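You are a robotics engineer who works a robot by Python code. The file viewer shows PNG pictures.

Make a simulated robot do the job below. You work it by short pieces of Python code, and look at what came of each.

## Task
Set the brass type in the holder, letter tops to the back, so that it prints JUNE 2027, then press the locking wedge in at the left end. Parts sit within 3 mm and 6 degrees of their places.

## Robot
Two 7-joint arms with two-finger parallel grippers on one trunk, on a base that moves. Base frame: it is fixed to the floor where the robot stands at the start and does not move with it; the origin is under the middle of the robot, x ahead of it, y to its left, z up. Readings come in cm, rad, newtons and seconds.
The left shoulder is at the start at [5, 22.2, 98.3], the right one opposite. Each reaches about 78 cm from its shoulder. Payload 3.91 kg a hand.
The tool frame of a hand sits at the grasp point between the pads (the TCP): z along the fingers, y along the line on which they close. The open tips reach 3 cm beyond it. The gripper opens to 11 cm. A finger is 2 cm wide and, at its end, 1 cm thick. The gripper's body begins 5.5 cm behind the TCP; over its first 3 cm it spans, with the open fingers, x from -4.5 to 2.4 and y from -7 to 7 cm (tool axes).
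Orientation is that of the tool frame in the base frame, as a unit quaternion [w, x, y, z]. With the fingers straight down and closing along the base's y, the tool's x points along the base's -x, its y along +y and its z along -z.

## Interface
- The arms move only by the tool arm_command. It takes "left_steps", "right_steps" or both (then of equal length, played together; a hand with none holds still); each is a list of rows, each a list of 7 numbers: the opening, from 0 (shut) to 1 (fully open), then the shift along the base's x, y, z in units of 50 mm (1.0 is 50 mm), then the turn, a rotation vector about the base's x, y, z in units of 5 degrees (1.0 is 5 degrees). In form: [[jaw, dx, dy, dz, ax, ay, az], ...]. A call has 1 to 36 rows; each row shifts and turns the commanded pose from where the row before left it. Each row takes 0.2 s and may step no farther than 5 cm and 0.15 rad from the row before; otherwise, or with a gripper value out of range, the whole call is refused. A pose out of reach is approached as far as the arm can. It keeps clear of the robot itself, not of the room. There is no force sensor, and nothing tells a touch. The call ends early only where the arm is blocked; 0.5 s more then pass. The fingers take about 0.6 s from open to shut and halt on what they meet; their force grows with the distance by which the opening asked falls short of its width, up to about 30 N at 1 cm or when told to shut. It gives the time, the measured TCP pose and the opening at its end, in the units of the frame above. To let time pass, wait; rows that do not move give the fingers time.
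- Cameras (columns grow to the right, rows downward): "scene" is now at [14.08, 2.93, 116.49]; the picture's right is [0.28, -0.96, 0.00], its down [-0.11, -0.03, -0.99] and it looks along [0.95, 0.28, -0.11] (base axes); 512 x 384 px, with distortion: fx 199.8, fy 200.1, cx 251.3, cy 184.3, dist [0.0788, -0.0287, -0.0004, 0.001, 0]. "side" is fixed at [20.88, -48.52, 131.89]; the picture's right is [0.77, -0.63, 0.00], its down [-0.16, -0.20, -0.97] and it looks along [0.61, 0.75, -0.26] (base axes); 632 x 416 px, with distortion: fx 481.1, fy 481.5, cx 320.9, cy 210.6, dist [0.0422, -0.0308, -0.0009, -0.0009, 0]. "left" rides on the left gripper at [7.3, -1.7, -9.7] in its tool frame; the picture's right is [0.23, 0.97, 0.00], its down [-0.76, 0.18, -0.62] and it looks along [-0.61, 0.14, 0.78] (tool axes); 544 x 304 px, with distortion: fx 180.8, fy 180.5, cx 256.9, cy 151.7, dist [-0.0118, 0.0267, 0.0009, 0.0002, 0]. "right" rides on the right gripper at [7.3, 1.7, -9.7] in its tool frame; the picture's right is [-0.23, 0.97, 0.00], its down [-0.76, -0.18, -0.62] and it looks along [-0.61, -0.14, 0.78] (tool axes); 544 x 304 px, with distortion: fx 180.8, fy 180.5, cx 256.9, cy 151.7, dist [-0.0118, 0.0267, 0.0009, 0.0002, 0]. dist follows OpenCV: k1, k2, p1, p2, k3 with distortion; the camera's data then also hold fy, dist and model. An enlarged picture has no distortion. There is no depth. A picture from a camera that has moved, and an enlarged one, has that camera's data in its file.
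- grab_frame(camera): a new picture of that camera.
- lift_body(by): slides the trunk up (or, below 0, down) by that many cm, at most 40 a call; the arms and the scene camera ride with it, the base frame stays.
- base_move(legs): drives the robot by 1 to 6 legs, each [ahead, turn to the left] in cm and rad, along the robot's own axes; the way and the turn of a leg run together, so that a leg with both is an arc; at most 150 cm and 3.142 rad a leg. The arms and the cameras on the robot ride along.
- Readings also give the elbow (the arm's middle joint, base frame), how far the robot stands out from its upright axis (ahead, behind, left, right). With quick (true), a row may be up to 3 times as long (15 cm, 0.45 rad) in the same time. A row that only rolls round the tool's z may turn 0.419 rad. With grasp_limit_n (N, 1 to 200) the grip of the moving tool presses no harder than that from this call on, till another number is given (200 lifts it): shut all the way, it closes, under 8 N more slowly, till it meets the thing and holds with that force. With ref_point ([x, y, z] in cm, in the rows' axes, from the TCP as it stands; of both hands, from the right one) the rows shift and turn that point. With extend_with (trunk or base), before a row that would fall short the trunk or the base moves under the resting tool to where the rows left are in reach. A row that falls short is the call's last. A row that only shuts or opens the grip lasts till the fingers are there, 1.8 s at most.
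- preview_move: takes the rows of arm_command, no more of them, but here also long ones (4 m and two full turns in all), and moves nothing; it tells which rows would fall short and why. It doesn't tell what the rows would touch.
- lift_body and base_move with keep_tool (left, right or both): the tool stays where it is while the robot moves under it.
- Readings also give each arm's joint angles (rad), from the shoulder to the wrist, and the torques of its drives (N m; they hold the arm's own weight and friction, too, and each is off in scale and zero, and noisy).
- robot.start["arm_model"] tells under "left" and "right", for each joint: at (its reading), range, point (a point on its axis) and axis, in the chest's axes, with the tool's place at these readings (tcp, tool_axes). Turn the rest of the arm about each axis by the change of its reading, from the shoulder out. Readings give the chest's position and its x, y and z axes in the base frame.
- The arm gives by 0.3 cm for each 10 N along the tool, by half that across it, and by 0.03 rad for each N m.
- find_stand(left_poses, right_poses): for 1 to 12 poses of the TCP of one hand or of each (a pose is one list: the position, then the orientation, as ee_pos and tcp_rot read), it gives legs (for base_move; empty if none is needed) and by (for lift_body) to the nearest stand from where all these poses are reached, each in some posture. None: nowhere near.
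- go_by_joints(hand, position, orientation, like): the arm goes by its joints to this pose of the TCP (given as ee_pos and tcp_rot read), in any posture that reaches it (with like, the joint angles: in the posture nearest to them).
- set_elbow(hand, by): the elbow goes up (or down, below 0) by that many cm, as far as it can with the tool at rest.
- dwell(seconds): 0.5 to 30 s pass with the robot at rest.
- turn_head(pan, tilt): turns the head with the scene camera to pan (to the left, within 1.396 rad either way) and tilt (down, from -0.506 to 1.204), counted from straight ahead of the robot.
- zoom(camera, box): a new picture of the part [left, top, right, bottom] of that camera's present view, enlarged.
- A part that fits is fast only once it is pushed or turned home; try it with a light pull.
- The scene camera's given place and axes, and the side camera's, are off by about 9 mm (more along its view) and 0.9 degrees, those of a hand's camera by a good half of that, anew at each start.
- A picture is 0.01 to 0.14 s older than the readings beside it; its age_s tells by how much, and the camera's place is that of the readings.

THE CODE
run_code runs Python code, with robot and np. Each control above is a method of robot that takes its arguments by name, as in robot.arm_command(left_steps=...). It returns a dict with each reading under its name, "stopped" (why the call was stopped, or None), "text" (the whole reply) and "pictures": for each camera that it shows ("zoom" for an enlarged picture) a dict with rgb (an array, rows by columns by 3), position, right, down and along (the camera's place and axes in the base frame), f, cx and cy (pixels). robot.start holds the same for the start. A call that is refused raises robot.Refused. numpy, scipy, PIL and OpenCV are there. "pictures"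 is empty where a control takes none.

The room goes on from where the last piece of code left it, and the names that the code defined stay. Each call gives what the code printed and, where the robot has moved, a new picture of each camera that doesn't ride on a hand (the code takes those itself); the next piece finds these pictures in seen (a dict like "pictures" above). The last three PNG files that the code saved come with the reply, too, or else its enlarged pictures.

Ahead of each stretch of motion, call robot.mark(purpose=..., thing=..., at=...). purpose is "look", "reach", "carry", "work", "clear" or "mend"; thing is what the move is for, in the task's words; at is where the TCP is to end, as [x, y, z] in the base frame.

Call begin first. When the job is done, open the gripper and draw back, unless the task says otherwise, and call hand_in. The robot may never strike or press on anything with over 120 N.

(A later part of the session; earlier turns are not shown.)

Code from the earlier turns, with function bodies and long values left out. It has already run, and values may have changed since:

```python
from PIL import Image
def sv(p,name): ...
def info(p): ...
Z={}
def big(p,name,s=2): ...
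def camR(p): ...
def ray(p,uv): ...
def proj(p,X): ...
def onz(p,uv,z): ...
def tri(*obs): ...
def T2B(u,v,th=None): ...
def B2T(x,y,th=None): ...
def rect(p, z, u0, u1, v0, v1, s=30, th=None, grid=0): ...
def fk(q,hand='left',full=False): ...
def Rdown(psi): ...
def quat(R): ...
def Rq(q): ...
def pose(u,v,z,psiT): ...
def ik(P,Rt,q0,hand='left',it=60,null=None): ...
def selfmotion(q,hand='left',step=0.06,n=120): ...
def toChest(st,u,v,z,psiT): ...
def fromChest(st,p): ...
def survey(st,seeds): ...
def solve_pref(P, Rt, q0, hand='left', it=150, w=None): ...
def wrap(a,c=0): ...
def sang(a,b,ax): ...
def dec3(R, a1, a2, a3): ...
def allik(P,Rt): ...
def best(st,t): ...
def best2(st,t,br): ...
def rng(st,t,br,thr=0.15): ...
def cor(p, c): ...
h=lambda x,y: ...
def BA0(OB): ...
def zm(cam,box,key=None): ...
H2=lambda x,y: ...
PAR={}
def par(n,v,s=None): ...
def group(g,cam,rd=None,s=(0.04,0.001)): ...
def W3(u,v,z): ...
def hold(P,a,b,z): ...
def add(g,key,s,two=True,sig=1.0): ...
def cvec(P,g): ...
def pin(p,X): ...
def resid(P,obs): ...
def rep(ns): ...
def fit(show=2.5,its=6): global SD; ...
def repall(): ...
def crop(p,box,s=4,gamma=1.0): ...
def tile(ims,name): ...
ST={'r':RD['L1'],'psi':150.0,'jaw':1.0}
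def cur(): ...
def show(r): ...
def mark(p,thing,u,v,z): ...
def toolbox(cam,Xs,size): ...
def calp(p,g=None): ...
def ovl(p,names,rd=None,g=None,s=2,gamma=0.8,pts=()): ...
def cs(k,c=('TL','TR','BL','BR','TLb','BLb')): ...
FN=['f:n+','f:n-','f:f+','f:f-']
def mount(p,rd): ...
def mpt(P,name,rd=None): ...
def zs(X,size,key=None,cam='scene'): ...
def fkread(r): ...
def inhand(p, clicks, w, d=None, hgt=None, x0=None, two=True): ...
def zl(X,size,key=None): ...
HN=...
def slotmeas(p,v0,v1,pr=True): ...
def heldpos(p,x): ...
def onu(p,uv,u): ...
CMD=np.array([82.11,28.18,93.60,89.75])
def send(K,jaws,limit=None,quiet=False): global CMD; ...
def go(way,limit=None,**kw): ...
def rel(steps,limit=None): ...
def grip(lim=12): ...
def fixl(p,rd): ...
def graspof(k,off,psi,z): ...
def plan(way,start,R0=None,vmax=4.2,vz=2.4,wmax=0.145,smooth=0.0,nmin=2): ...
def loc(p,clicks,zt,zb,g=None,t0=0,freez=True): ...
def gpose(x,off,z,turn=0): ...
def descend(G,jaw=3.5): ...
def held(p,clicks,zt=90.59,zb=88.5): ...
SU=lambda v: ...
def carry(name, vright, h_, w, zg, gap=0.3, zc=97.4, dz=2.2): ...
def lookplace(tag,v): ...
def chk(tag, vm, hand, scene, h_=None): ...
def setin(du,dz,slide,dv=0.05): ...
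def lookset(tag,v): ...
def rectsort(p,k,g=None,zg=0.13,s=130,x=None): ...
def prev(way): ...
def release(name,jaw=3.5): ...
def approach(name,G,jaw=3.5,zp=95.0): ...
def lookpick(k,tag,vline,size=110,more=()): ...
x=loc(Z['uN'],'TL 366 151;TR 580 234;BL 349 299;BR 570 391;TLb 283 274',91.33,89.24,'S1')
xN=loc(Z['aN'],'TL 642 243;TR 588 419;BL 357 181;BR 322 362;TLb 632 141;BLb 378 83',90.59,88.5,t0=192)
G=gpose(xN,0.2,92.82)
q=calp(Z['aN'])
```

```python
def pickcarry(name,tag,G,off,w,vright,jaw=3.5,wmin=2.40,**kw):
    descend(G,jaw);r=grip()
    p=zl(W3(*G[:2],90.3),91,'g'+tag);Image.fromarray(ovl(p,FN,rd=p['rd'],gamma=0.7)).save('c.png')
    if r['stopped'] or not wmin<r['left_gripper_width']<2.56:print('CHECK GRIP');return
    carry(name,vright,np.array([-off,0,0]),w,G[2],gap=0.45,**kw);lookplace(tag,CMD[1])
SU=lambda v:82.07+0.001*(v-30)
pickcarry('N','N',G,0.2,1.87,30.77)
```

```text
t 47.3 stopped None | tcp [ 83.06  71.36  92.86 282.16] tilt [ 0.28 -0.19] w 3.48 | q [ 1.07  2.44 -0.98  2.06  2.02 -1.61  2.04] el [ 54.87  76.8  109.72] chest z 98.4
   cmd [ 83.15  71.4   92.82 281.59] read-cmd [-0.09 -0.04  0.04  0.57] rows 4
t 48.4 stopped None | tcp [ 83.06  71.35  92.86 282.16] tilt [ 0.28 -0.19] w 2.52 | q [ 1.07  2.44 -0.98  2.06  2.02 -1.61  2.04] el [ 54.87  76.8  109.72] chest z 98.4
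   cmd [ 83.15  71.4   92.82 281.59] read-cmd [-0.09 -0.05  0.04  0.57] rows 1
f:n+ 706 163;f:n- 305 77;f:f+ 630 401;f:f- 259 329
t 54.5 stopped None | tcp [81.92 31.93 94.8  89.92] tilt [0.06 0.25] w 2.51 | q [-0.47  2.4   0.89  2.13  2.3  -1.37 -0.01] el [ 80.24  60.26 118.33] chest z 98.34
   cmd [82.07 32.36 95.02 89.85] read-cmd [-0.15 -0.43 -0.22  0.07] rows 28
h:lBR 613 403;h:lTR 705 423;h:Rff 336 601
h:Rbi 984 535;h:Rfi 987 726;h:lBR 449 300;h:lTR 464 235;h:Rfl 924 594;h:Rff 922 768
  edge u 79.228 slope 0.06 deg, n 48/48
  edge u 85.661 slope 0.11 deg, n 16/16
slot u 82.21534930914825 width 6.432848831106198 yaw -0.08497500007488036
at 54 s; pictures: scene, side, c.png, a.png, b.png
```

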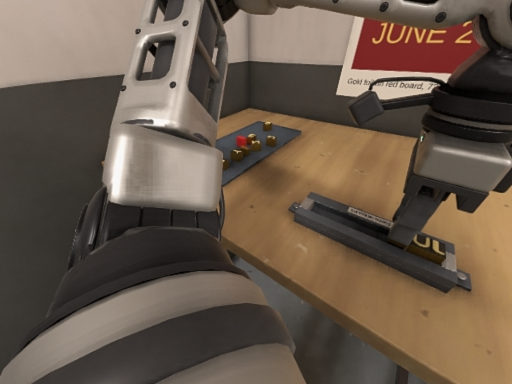

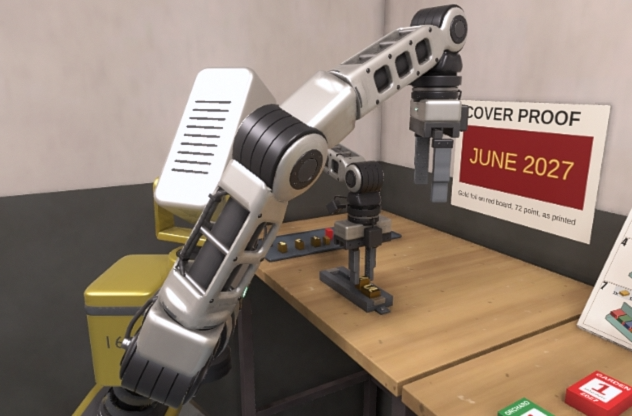

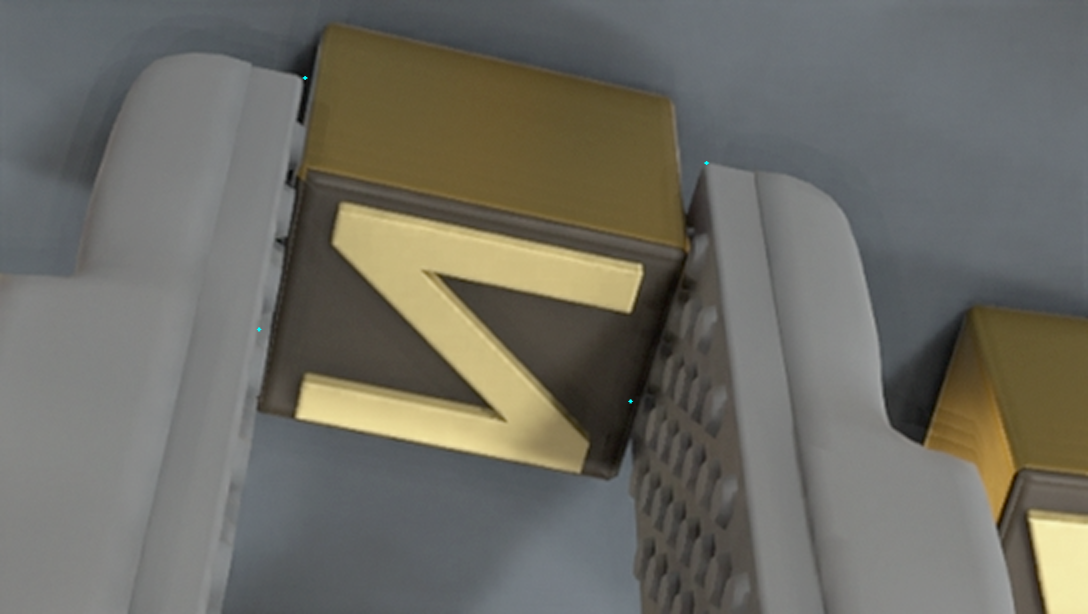

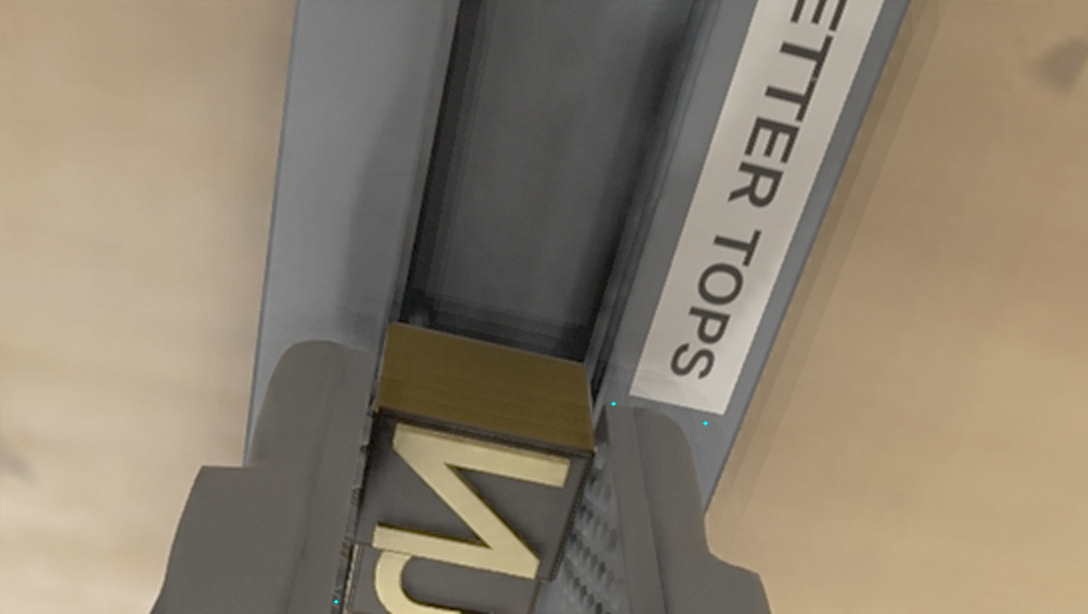

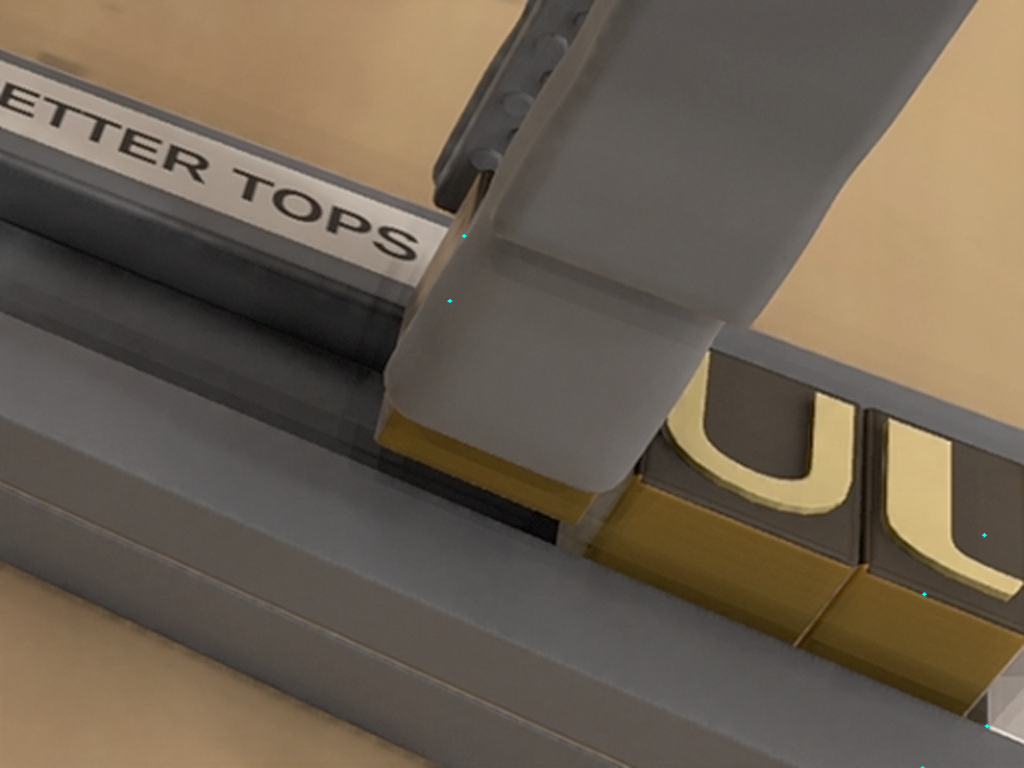

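```python
du=chk('N',32.3,[(390,321),(584,364)],dict(FLb=(376,440),FRb=(574,525)))
print('U now',onu(calp(Z['sN'],'S1'),H2(638,477),82.08-1.23))
print('label end',B2T(*onz(calp(Z['pN']),H2(630,394),90.2+0.1)[:2]),PAR['hv']+PAR['lv0'])
_=held(Z['gN'],'TL 687 252;TR 612 480;BL 299 168;BR 257 411;TLb 672 98;BLb 326 24') if 0 else None
```

```text
slot u 82.215; sort edge [80.83 33.07] [83.29 33.06] off centre -0.152 dzc -0.12
   FLb [80.71 32.85 90.56]
   FRb [80.71 31.   90.52]
U now [80.85 30.74 91.34]
label end [84.05 32.62] 32.402580131501644
at 54 s; pictures: none, as the robot has not moved
```

```python
CMD+=[-0.1,-0.17,-0.03,0]
r=setin(0.15,1.34,0.26,dv=0.03);lookset('N',CMD[1])
```

```text
t 55.9 stopped None | tcp [82.2  31.92 93.56 89.92] tilt [0.05 0.41] w 2.51 | q [-0.54  2.39  0.93  2.14  2.24 -1.37  0.03] el [ 80.98  60.23 117.45] chest z 98.4
   cmd [82.12 31.93 93.65 89.85] read-cmd [ 0.08 -0.   -0.09  0.07] rows 6
h:lBR 679 329;h:lTR 802 355;h:Rff 309 586
h:Rbi 952 488;h:Rfi 954 676;h:lBR 427 257;h:lTR 442 193;h:Rfl 893 546;h:Rff 891 717
at 56 s; pictures: scene, side, a.png, b.png
```

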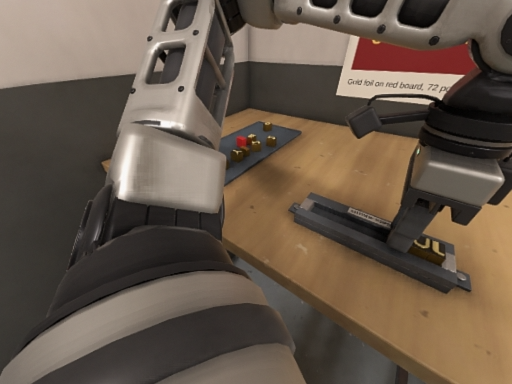

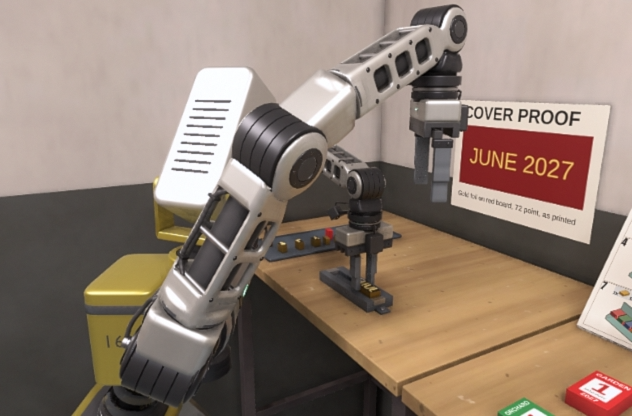

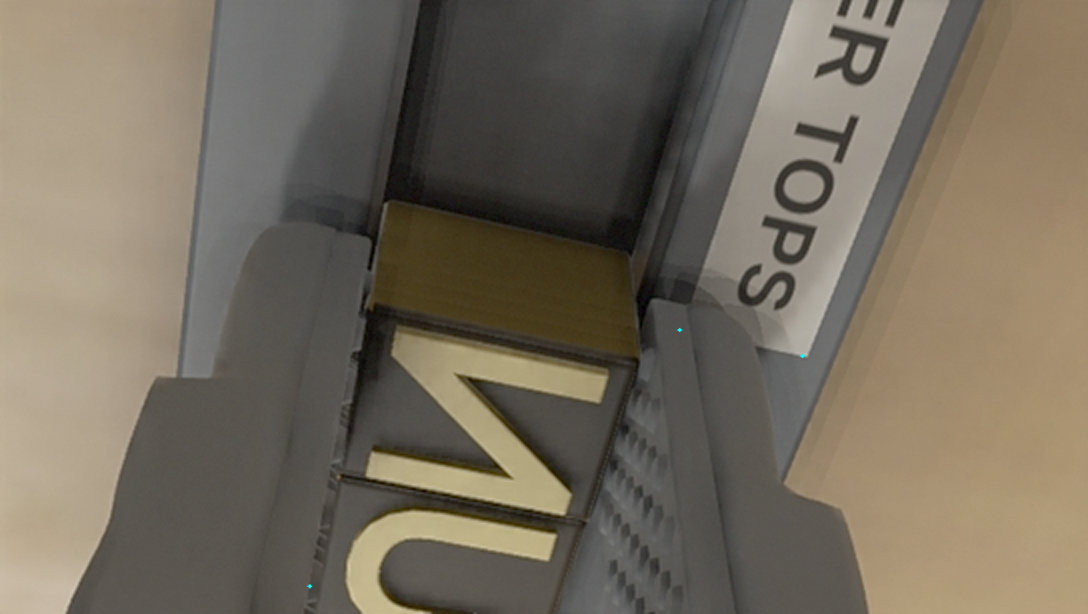

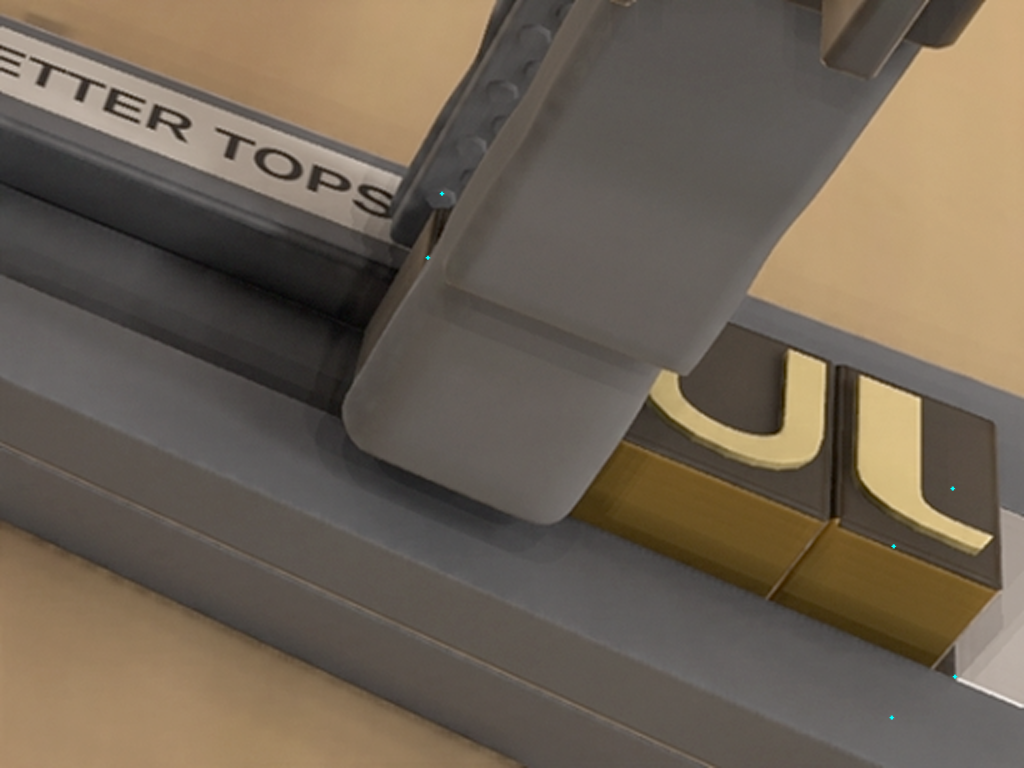

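```python
p=Z['gN'];q=calp(p);T=p['rd']['left_ee_pos']
def ontoolx(p,uv,x):
    q=calp(p);o,d=ray(q,H2(*uv));o=p['Rt'].T@(o-p['rd']['left_ee_pos']);d=p['Rt'].T@d;return o+d*(x-o[0])/d[0]
for uv in((707,164),(757,172),(800,178),(835,203),(860,260),(878,350),(888,425),(975,462),(300,77),(250,63),(160,58),(120,105),(92,190),(75,272)):
    print(uv,ontoolx(p,uv,1.0),ontoolx(p,uv,0.8),'half open',p['rd']['left_gripper_width']/2)
G=graspof('E',0.27,PAR['Et']+90,92.85);print(G)
for n in('W:TL','W:BL','2b:BL','2b:TL','E:TL','E:TR'):print(n,Rdown(G[3]-9).T@(mpt(PAR,n)-W3(*G[:3])))
release('N');approach('E',G,jaw=3.05);lookpick('E','E',31,more=cs('W',('TL','BL','TR','BR')))
```

```text
(707, 164) [1.   1.31 2.9 ] [0.8  1.4  3.29] half open 1.26
(757, 172) [1.   1.66 2.94] [0.8  1.75 3.33] half open 1.26
(800, 178) [1.   1.95 2.98] [0.8  2.06 3.37] half open 1.26
(835, 203) [1.   2.17 2.74] [0.8  2.28 3.12] half open 1.26
(860, 260) [1.   2.26 2.06] [0.8  2.37 2.43] half open 1.26
(878, 350) [1.   2.24 1.05] [0.8  2.35 1.38] half open 1.26
(888, 425) [1.   2.2  0.28] [0.8  2.31 0.58] half open 1.26
(975, 462) [1.   2.68 0.08] [0.8  2.81 0.38] half open 1.26
(300, 77) [ 1.   -1.36  2.91] [ 0.8  -1.36  3.3 ] half open 1.26
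(250, 63) [ 1.   -1.68  2.96] [ 0.8  -1.69  3.35] half open 1.26
(160, 58) [ 1.   -2.22  2.77] [ 0.8  -2.25  3.16] half open 1.26
(120, 105) [ 1.   -2.37  2.09] [ 0.8  -2.4   2.45] half open 1.26
(92, 190) [ 1.   -2.37  1.07] [ 0.8 -2.4  1.4] half open 1.26
(75, 272) [ 1.   -2.33  0.22] [ 0.8  -2.36  0.53] half open 1.26
[ 99.59  67.75  92.85 274.56]
W:TL [-0.1   3.03  1.75]
W:BL [-2.42  2.4   1.75]
2b:BL [1.52 3.27 2.26]
2b:TL [3.41 1.69 2.26]
E:TL [0.56 1.23 2.26]
E:TR [-1.1   1.23  2.26]
t 56.5 stopped None | tcp [82.17 31.71 93.66 89.92] tilt [0.05 0.41] w 3.51 | q [-0.54  2.39  0.93  2.14  2.24 -1.37  0.03] el [ 81.41  59.8  117.34] chest z 98.4
   cmd [82.12 31.93 93.65 89.85] read-cmd [ 0.05 -0.21  0.01  0.07] rows 1
t 62.1 stopped None | tcp [ 99.45  67.56  94.87 274.7 ] tilt [-0.1 -0.5] w 3.09 | q [ 0.39  2.   -0.34  1.5   1.97 -1.68  1.98] el [ 71.83  75.08 109.92] chest z 98.3
   cmd [ 99.59  67.75  95.   274.56] read-cmd [-0.14 -0.2  -0.13  0.15] rows 26
E:TL 638 232;E:TR 590 391;E:BL 357 171;E:BR 325 339;E:TLb 627 130;E:BLb 373 73;f:n+ 707 279;f:n- 304 194;f:f+ 642 475;f:f- 269 403;W:TL 817 367;W:BL 675 558;W:TR 945 430;W:BR 797 611
h:Rbi 871 432;h:Rfi 873 623;h:BR 1016 366;h:lBR 335 197;h:lTR 350 132;h:Rfl 811 491;h:Rff 809 665
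at 62 s; pictures: scene, side, a.png, b.png
```

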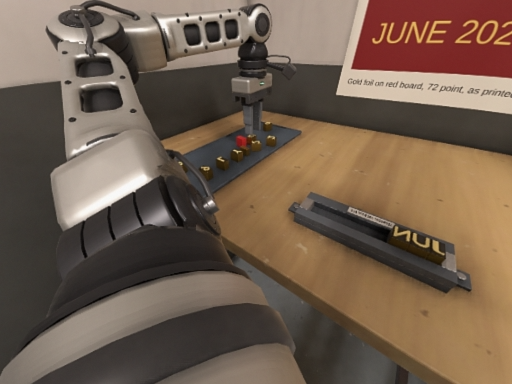

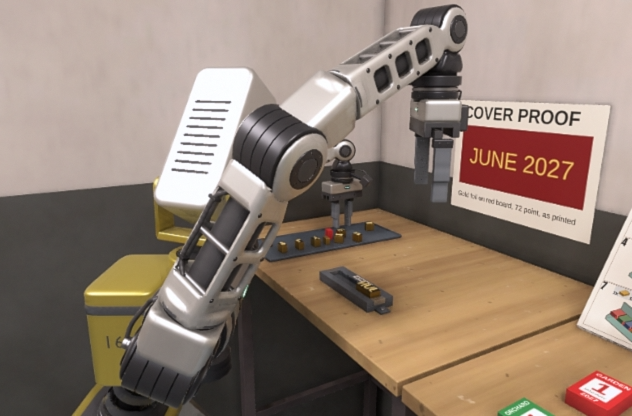

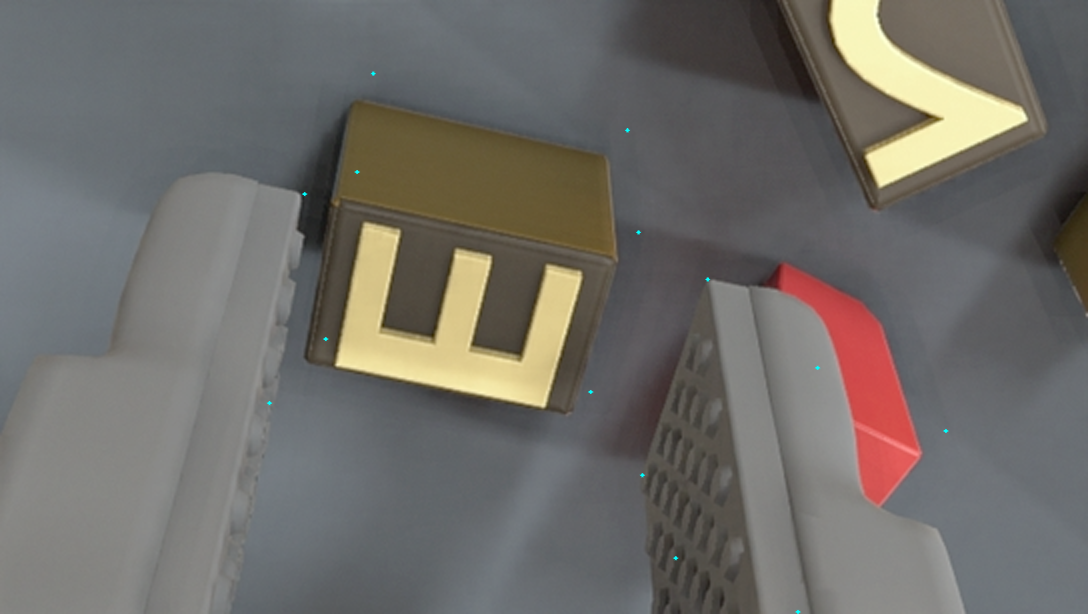

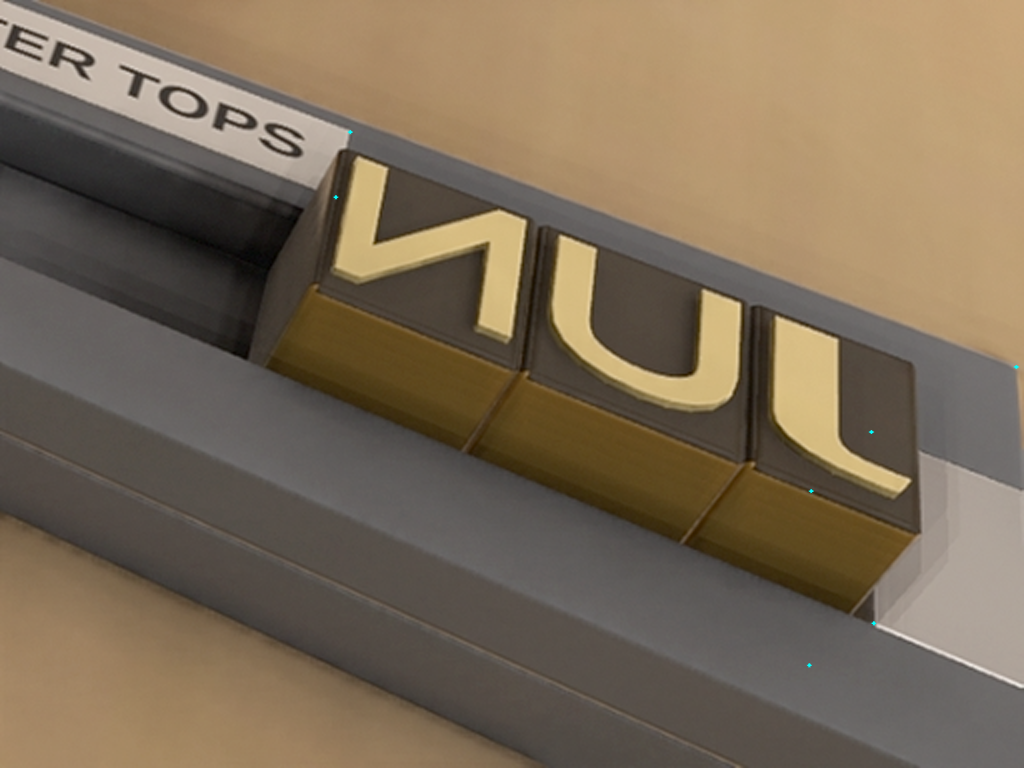

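```python
x=loc(Z['uE'],'TL 340 149;TR 540 226;BL 314 286;BR 522 373;TLb 267 272',91.33,89.24,'S1');print('N faces',x[1]-x[3]/2,x[1]+x[3]/2)
xE=loc(Z['aE'],'TL 618 258;TR 571 414;BL 334 199;BR 303 361;TLb 608 157;BLb 355 100',90.59,88.5,t0=185)
q=calp(Z['aE']);print('W TR',B2T(*onz(q,H2(921,454),91.1)[:2]),B2T(*mpt(PAR,'W:TR')[:2]),'2b BL',B2T(*onz(q,H2(875,211),90.59)[:2]),B2T(*mpt(PAR,'2b:BL')[:2]),'E',PAR['Eu'],PAR['Ev'])
off=np.array([xE[0]-PAR['Eu'],xE[1]-PAR['Ev']]);CMD[:2]-=off;xE[:2]-=off
G=gpose(xE,0.32,92.85);G[:2]+=T2B(-0.06,0,np.radians(xE[2]));print(G,CMD)
r=send([np.r_[(CMD[:2]+2*G[:2])/3,94.65,G[3]],np.r_[G[:2],94.3,G[3]]],[3.05,3.05])
p=zl(W3(CMD[0],CMD[1],91),110,'bE');Image.fromarray(ovl(p,cs('E')+FN+cs('W',('TL','BL','TR','BR')),rd=p['rd'],gamma=0.7)).save('a.png')
p2=zs(W3(97.5,68,91),86,'cE');Image.fromarray(crop(p2,(156,110,356,270),5,0.7)).save('b.png')
```

```text
u 82.098 v 31.713 t 0.29 w 1.914 d 2.439 dz -0.007 res [-0.3  0.  -0.1 -1.3 -1.8  0.8  0.8 -0.6  1.5  1.1]
N faces 30.75594642772733 32.66962088645912
u 99.667 v 68.325 t 184.36 w 1.654 d 2.503 dz -0.005 res [-0.4  1.  -0.   0.2  0.5 -0.1  1.1 -0.   0.2 -0.5 -1.3 -0.6]
W TR [95.28 68.18] [95.18 67.88] 2b BL [96.52 66.29] [96.45 65.98] E 99.56535502117606 68.02331426786724
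[ 99.65  67.71  92.85 274.36] [ 99.49  67.45  95.   274.56]
t 62.9 stopped None | tcp [ 99.62  67.82  94.18 274.54] tilt [-0.1 -0.5] w 3.09 | q [ 0.4   2.   -0.36  1.5   1.96 -1.67  1.97] el [ 71.78  75.19 109.85] chest z 98.3
   cmd [ 99.65  67.71  94.3  274.36] read-cmd [-0.03  0.11 -0.12  0.18] rows 2
E:TL 638 258;E:TR 588 419;E:BL 347 197;E:BR 315 366;E:TLb 626 148;E:BLb 364 91;f:n+ 698 259;f:n- 295 174;f:f+ 633 455;f:f- 260 383;W:TL 823 396;W:BL 676 589;W:TR 955 460
at 63 s; pictures: scene, side, a.png, b.png
```

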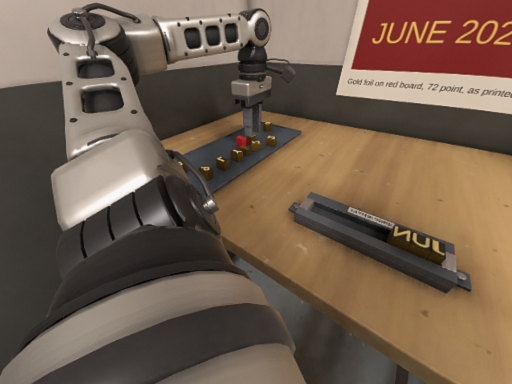

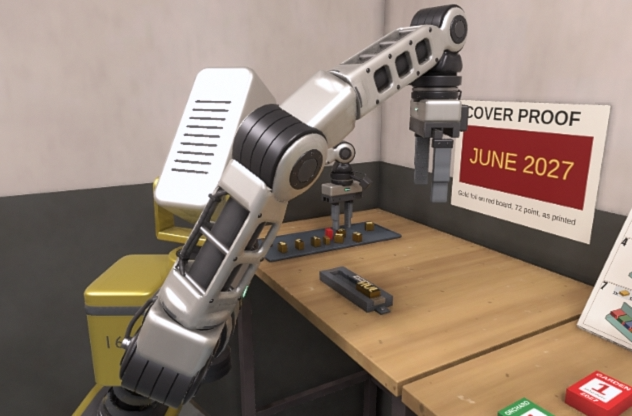

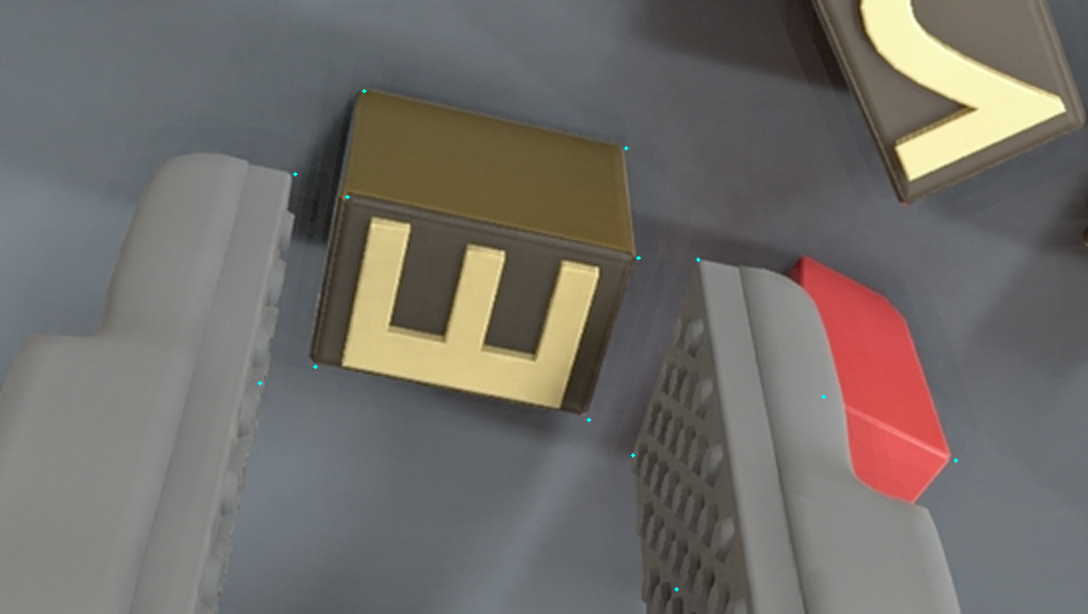

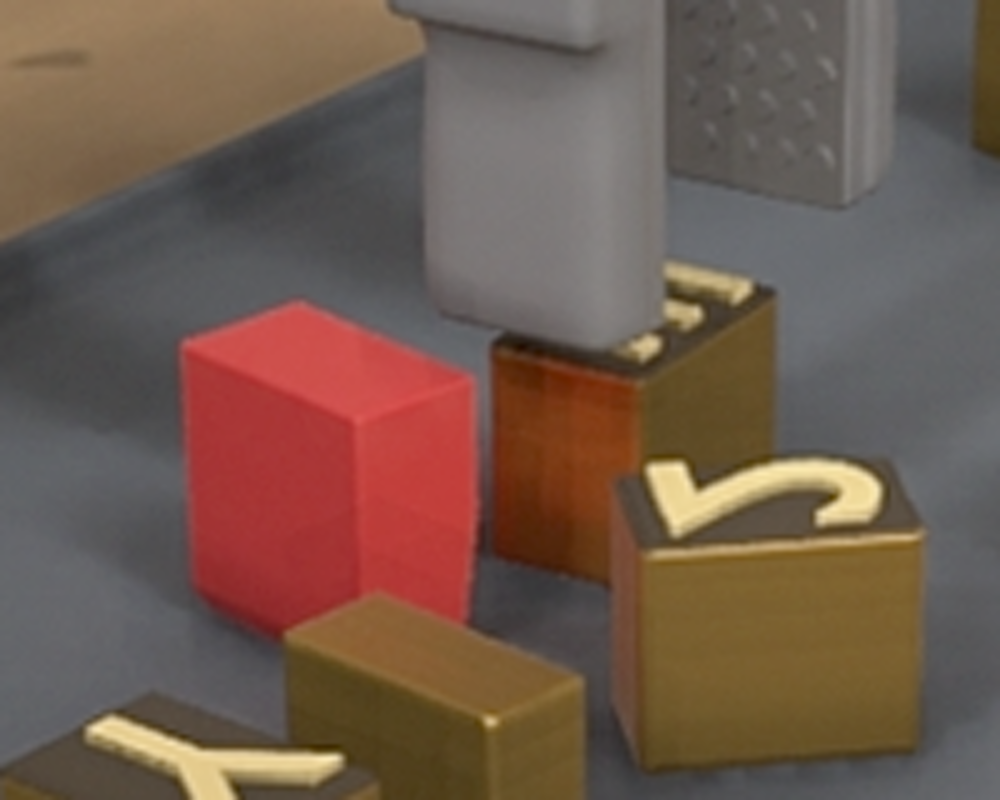

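```python
def descend(G,jaw=3.5):
    d=G-CMD
    if abs(d[2])<1.6:return send([CMD+d*[1,1,.35,1],CMD+d*[1,1,.78,1],G],[jaw]*3)
    return send([CMD+d*[.7,.7,.25,.7],CMD+d*[1,1,.62,1],CMD+d*[1,1,.88,1],G],[jaw]*4)
SU=lambda v:82.10+0.002*(v-32)
pickcarry('E','E',G,0.30,1.69,32.66,jaw=3.05)
```

```text
t 63.8 stopped None | tcp [ 99.65  67.95  92.93 274.54] tilt [-0.03 -0.41] w 3.09 | q [ 0.43  1.98 -0.41  1.52  1.95 -1.64  1.97] el [ 71.56  75.49 109.42] chest z 98.3
   cmd [ 99.65  67.71  92.85 274.36] read-cmd [-0.    0.25  0.08  0.18] rows 3
t 64.8 stopped None | tcp [ 99.67  67.94  92.92 274.54] tilt [-0.03 -0.41] w 2.49 | q [ 0.43  1.98 -0.41  1.52  1.95 -1.64  1.97] el [ 71.76  75.23 109.23] chest z 98.3
   cmd [ 99.65  67.71  92.85 274.36] read-cmd [0.02 0.23 0.07 0.18] rows 1
f:n+ 691 209;f:n- 294 125;f:f+ 616 448;f:f- 248 377
t 70.6 stopped None | tcp [82.13 34.48 94.98 89.83] tilt [0.05 0.41] w 2.49 | q [-0.4   2.34  0.82  2.17  2.3  -1.4  -0.06] el [ 79.    62.2  117.83] chest z 98.3
   cmd [82.1  34.25 95.05 89.85] read-cmd [ 0.02  0.23 -0.07 -0.02] rows 27
h:lBR 601 512;h:lTR 687 529;h:lBL 741 78;h:lTL 848 106
h:lBR 651 375;h:lTR 665 311;h:lBL 131 173;h:lTL 157 121
  edge u 79.066 slope 0.04 deg, n 47/47
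  edge u 85.430 slope -0.12 deg, n 60/62
slot u 82.02546189320238 width 6.366285787674473 yaw 0.04304093471563062
at 71 s; pictures: scene, side, c.png, a.png, b.png
```

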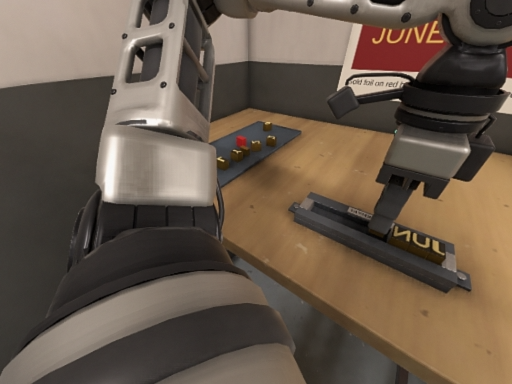

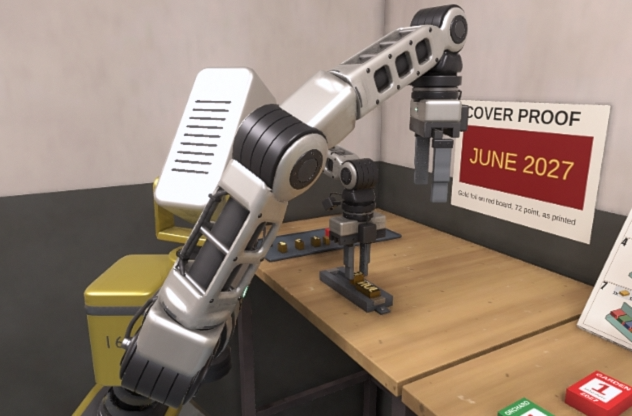

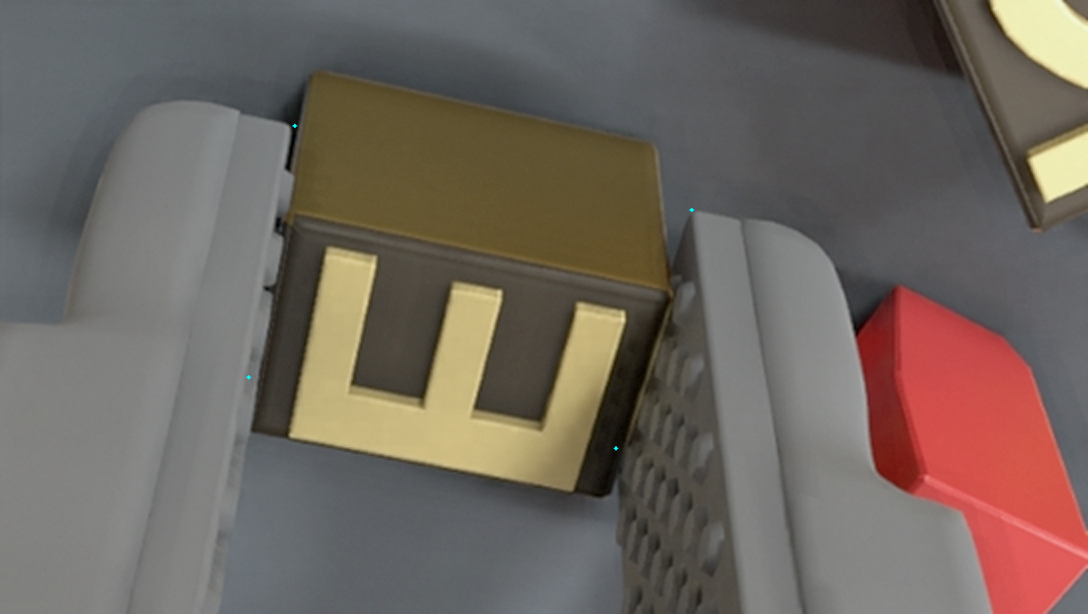

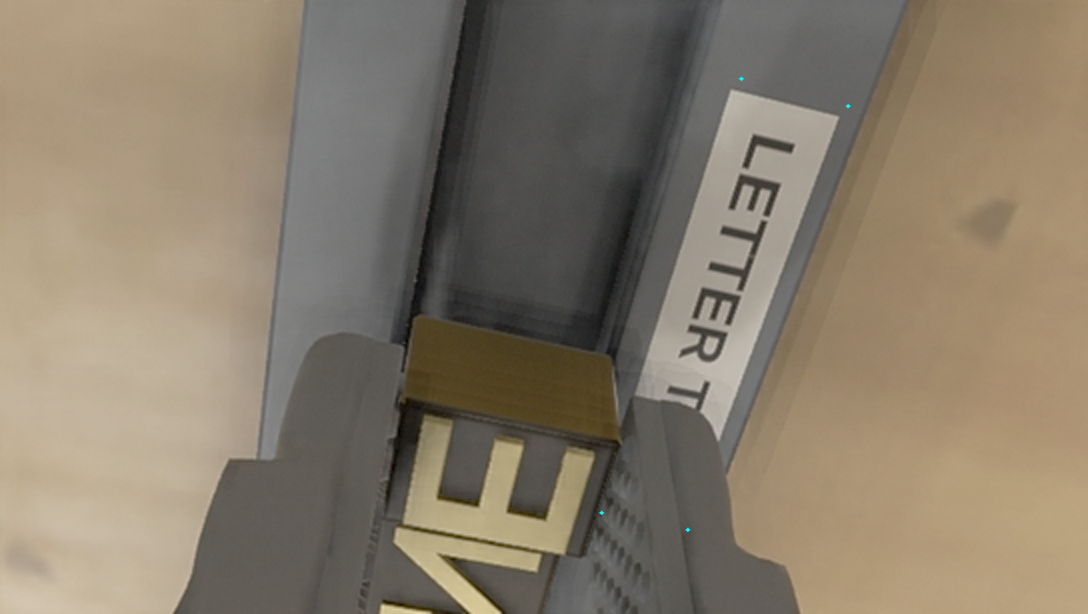

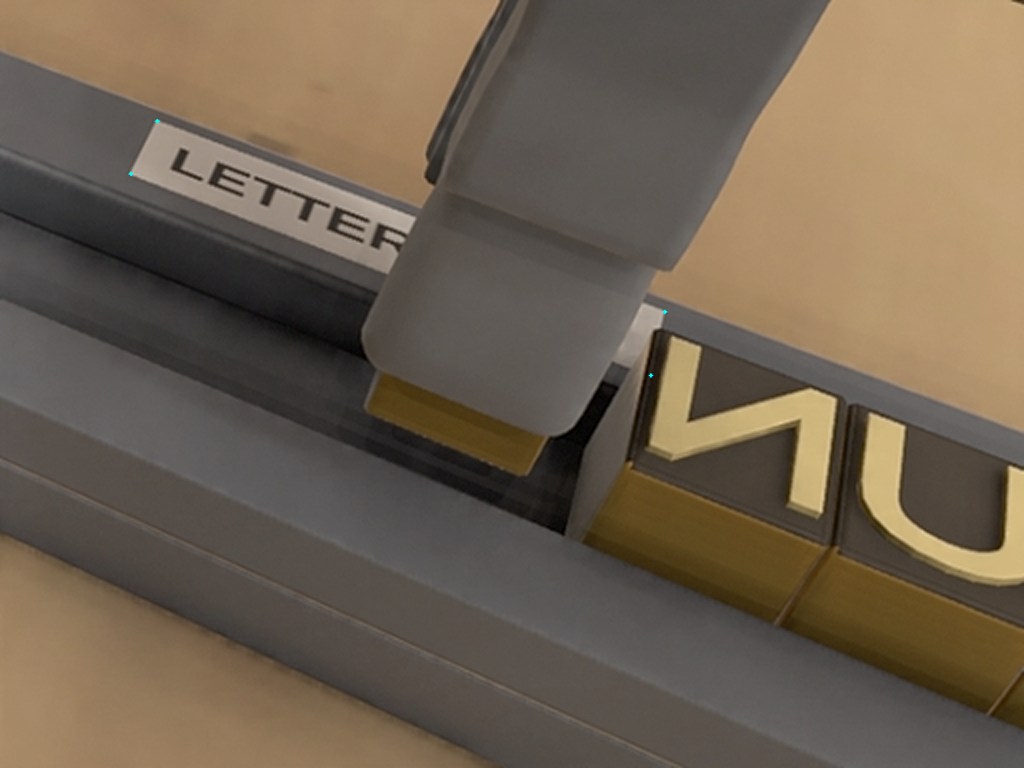

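```python
du=chk('E',34.3,[(415,314),(611,354)],dict(FLb=(363,410),FRb=(526,477)))
print('N now',onu(calp(Z['sE'],'S1'),H2(628,464),82.09-1.23))
print('label left end',B2T(*onz(calp(Z['pE']),H2(731,89),90.2)[:2]),PAR['hv']+PAR['lv1'])
```

```text
slot u 82.025; sort edge [80.83 34.92] [83.33 34.95] off centre 0.056 dzc 0.03
   FLb [80.92 35.09 90.54]
   FRb [80.92 33.4  90.55]
N now [80.86 32.65 91.33]
label left end [83.85 38.24] 38.386577817029575
at 71 s; pictures: none, as the robot has not moved
```

```python
CMD+=[0.07,0.14,0,0]
r=setin(-0.06,1.35,0.77,dv=-0.35);lookset('E',CMD[1])
```

```text
t 72.1 stopped None | tcp [82.14 33.67 93.66 89.92] tilt [-0.04  0.48] w 2.49 | q [-0.43  2.37  0.81  2.18  2.28 -1.35 -0.04] el [ 79.61  62.08 118.02] chest z 98.3
   cmd [82.11 33.62 93.7  89.85] read-cmd [ 0.03  0.05 -0.04  0.07] rows 6
h:lBR 626 466;h:lTR 741 489
h:lBR 606 329;h:lTR 620 265;h:lBL 85 127;h:lTL 112 75
at 72 s; pictures: scene, side, a.png, b.png
```

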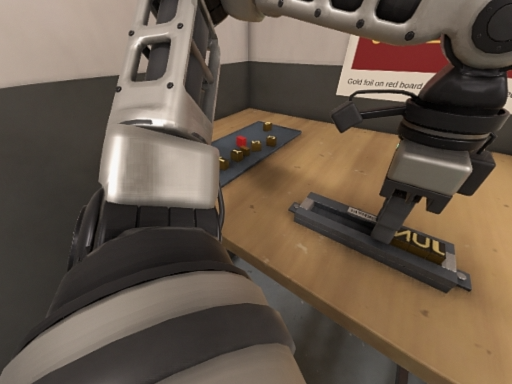

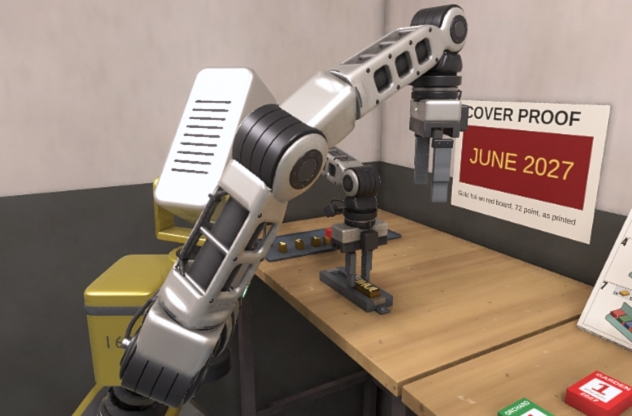

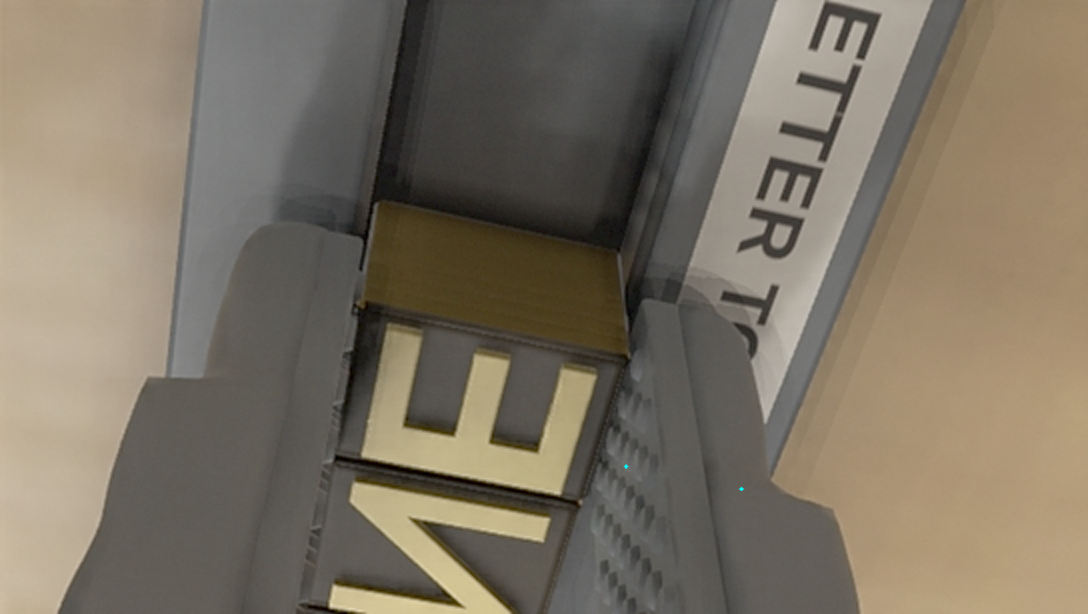

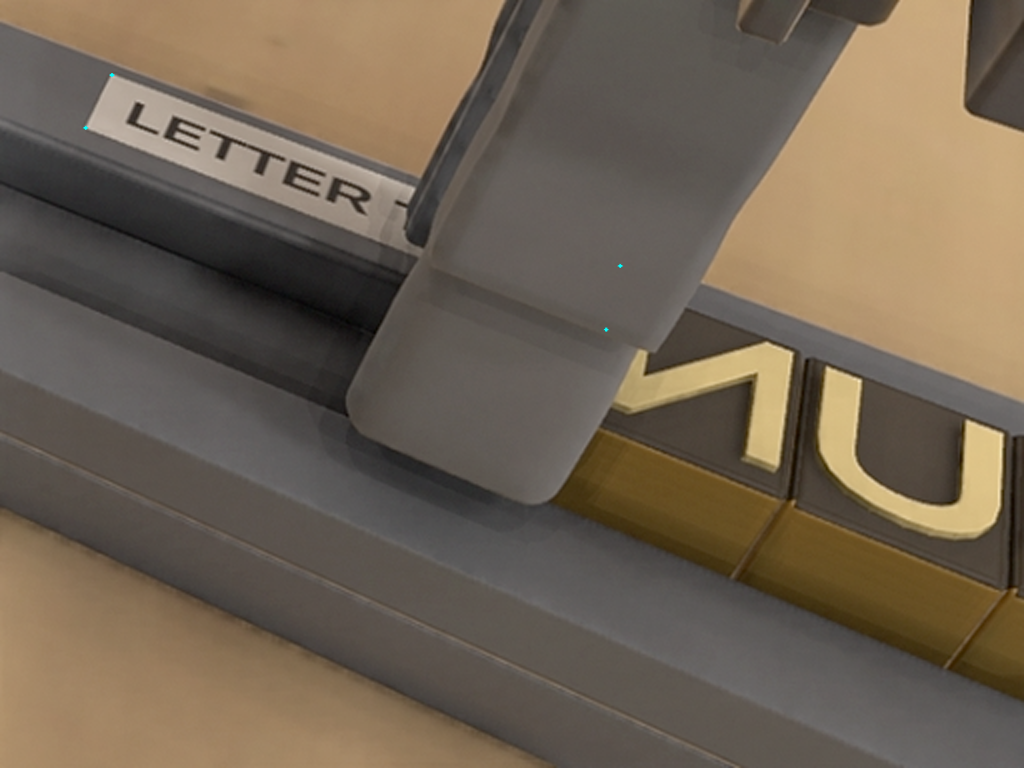

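```python
release('E',3.3)
G=graspof('sp',0.5,PAR['spt']+90,92.66);print(G)
for n in('W:TR','W:BR','2b:BR','2b:TR','Y:TL','Y:BL'):print(n,Rdown(G[3]-9).T@(mpt(PAR,n)-W3(*G[:3])))
approach('space',G,jaw=3.15,zp=94.7);lookpick('sp','sp',32.5,more=cs('W',('TL','BL','TR','BR')))
```

```text
t 73.4 stopped None | tcp [82.16 33.66 93.67 89.92] tilt [-0.03  0.32] w 3.77 | q [-0.43  2.37  0.81  2.18  2.28 -1.35 -0.04] el [ 79.61  62.08 118.02] chest z 98.3
   cmd [82.11 33.62 93.7  89.85] read-cmd [ 0.04  0.03 -0.03  0.07] rows 1
[93.58 65.39 92.66 -7.11]
W:TR [ 1.28 -2.67  1.56]
W:BR [ 1.43 -5.07  1.56]
2b:BR [1.82 0.25 2.07]
2b:TR [3.75 1.79 2.07]
Y:TL [-2.87  1.72  2.07]
Y:BL [-3.03 -0.75  2.07]
t 77.4 stopped None | tcp [93.7  65.32 94.64 -7.1 ] tilt [ 0.12 -0.34] w 3.2 | q [ 0.81  2.01 -0.58  1.8   1.93 -1.76 -2.76] el [ 68.17  77.57 107.55] chest z 98.39
   cmd [93.58 65.39 94.7  -7.11] read-cmd [ 0.12 -0.06 -0.06  0.01] rows 16
sp:TL 633 280;sp:TR 601 386;sp:BL 356 222;sp:BR 335 333;sp:TLb 624 188;sp:BLb 371 133;f:n+ 724 280;f:n- 307 192;f:f+ 658 476;f:f- 272 401;W:TR 191 93
h:lBR 500 263;h:lTR 514 198;h:Rfl 971 556;h:Rff 969 729
at 77 s; pictures: scene, side, a.png, b.png
```

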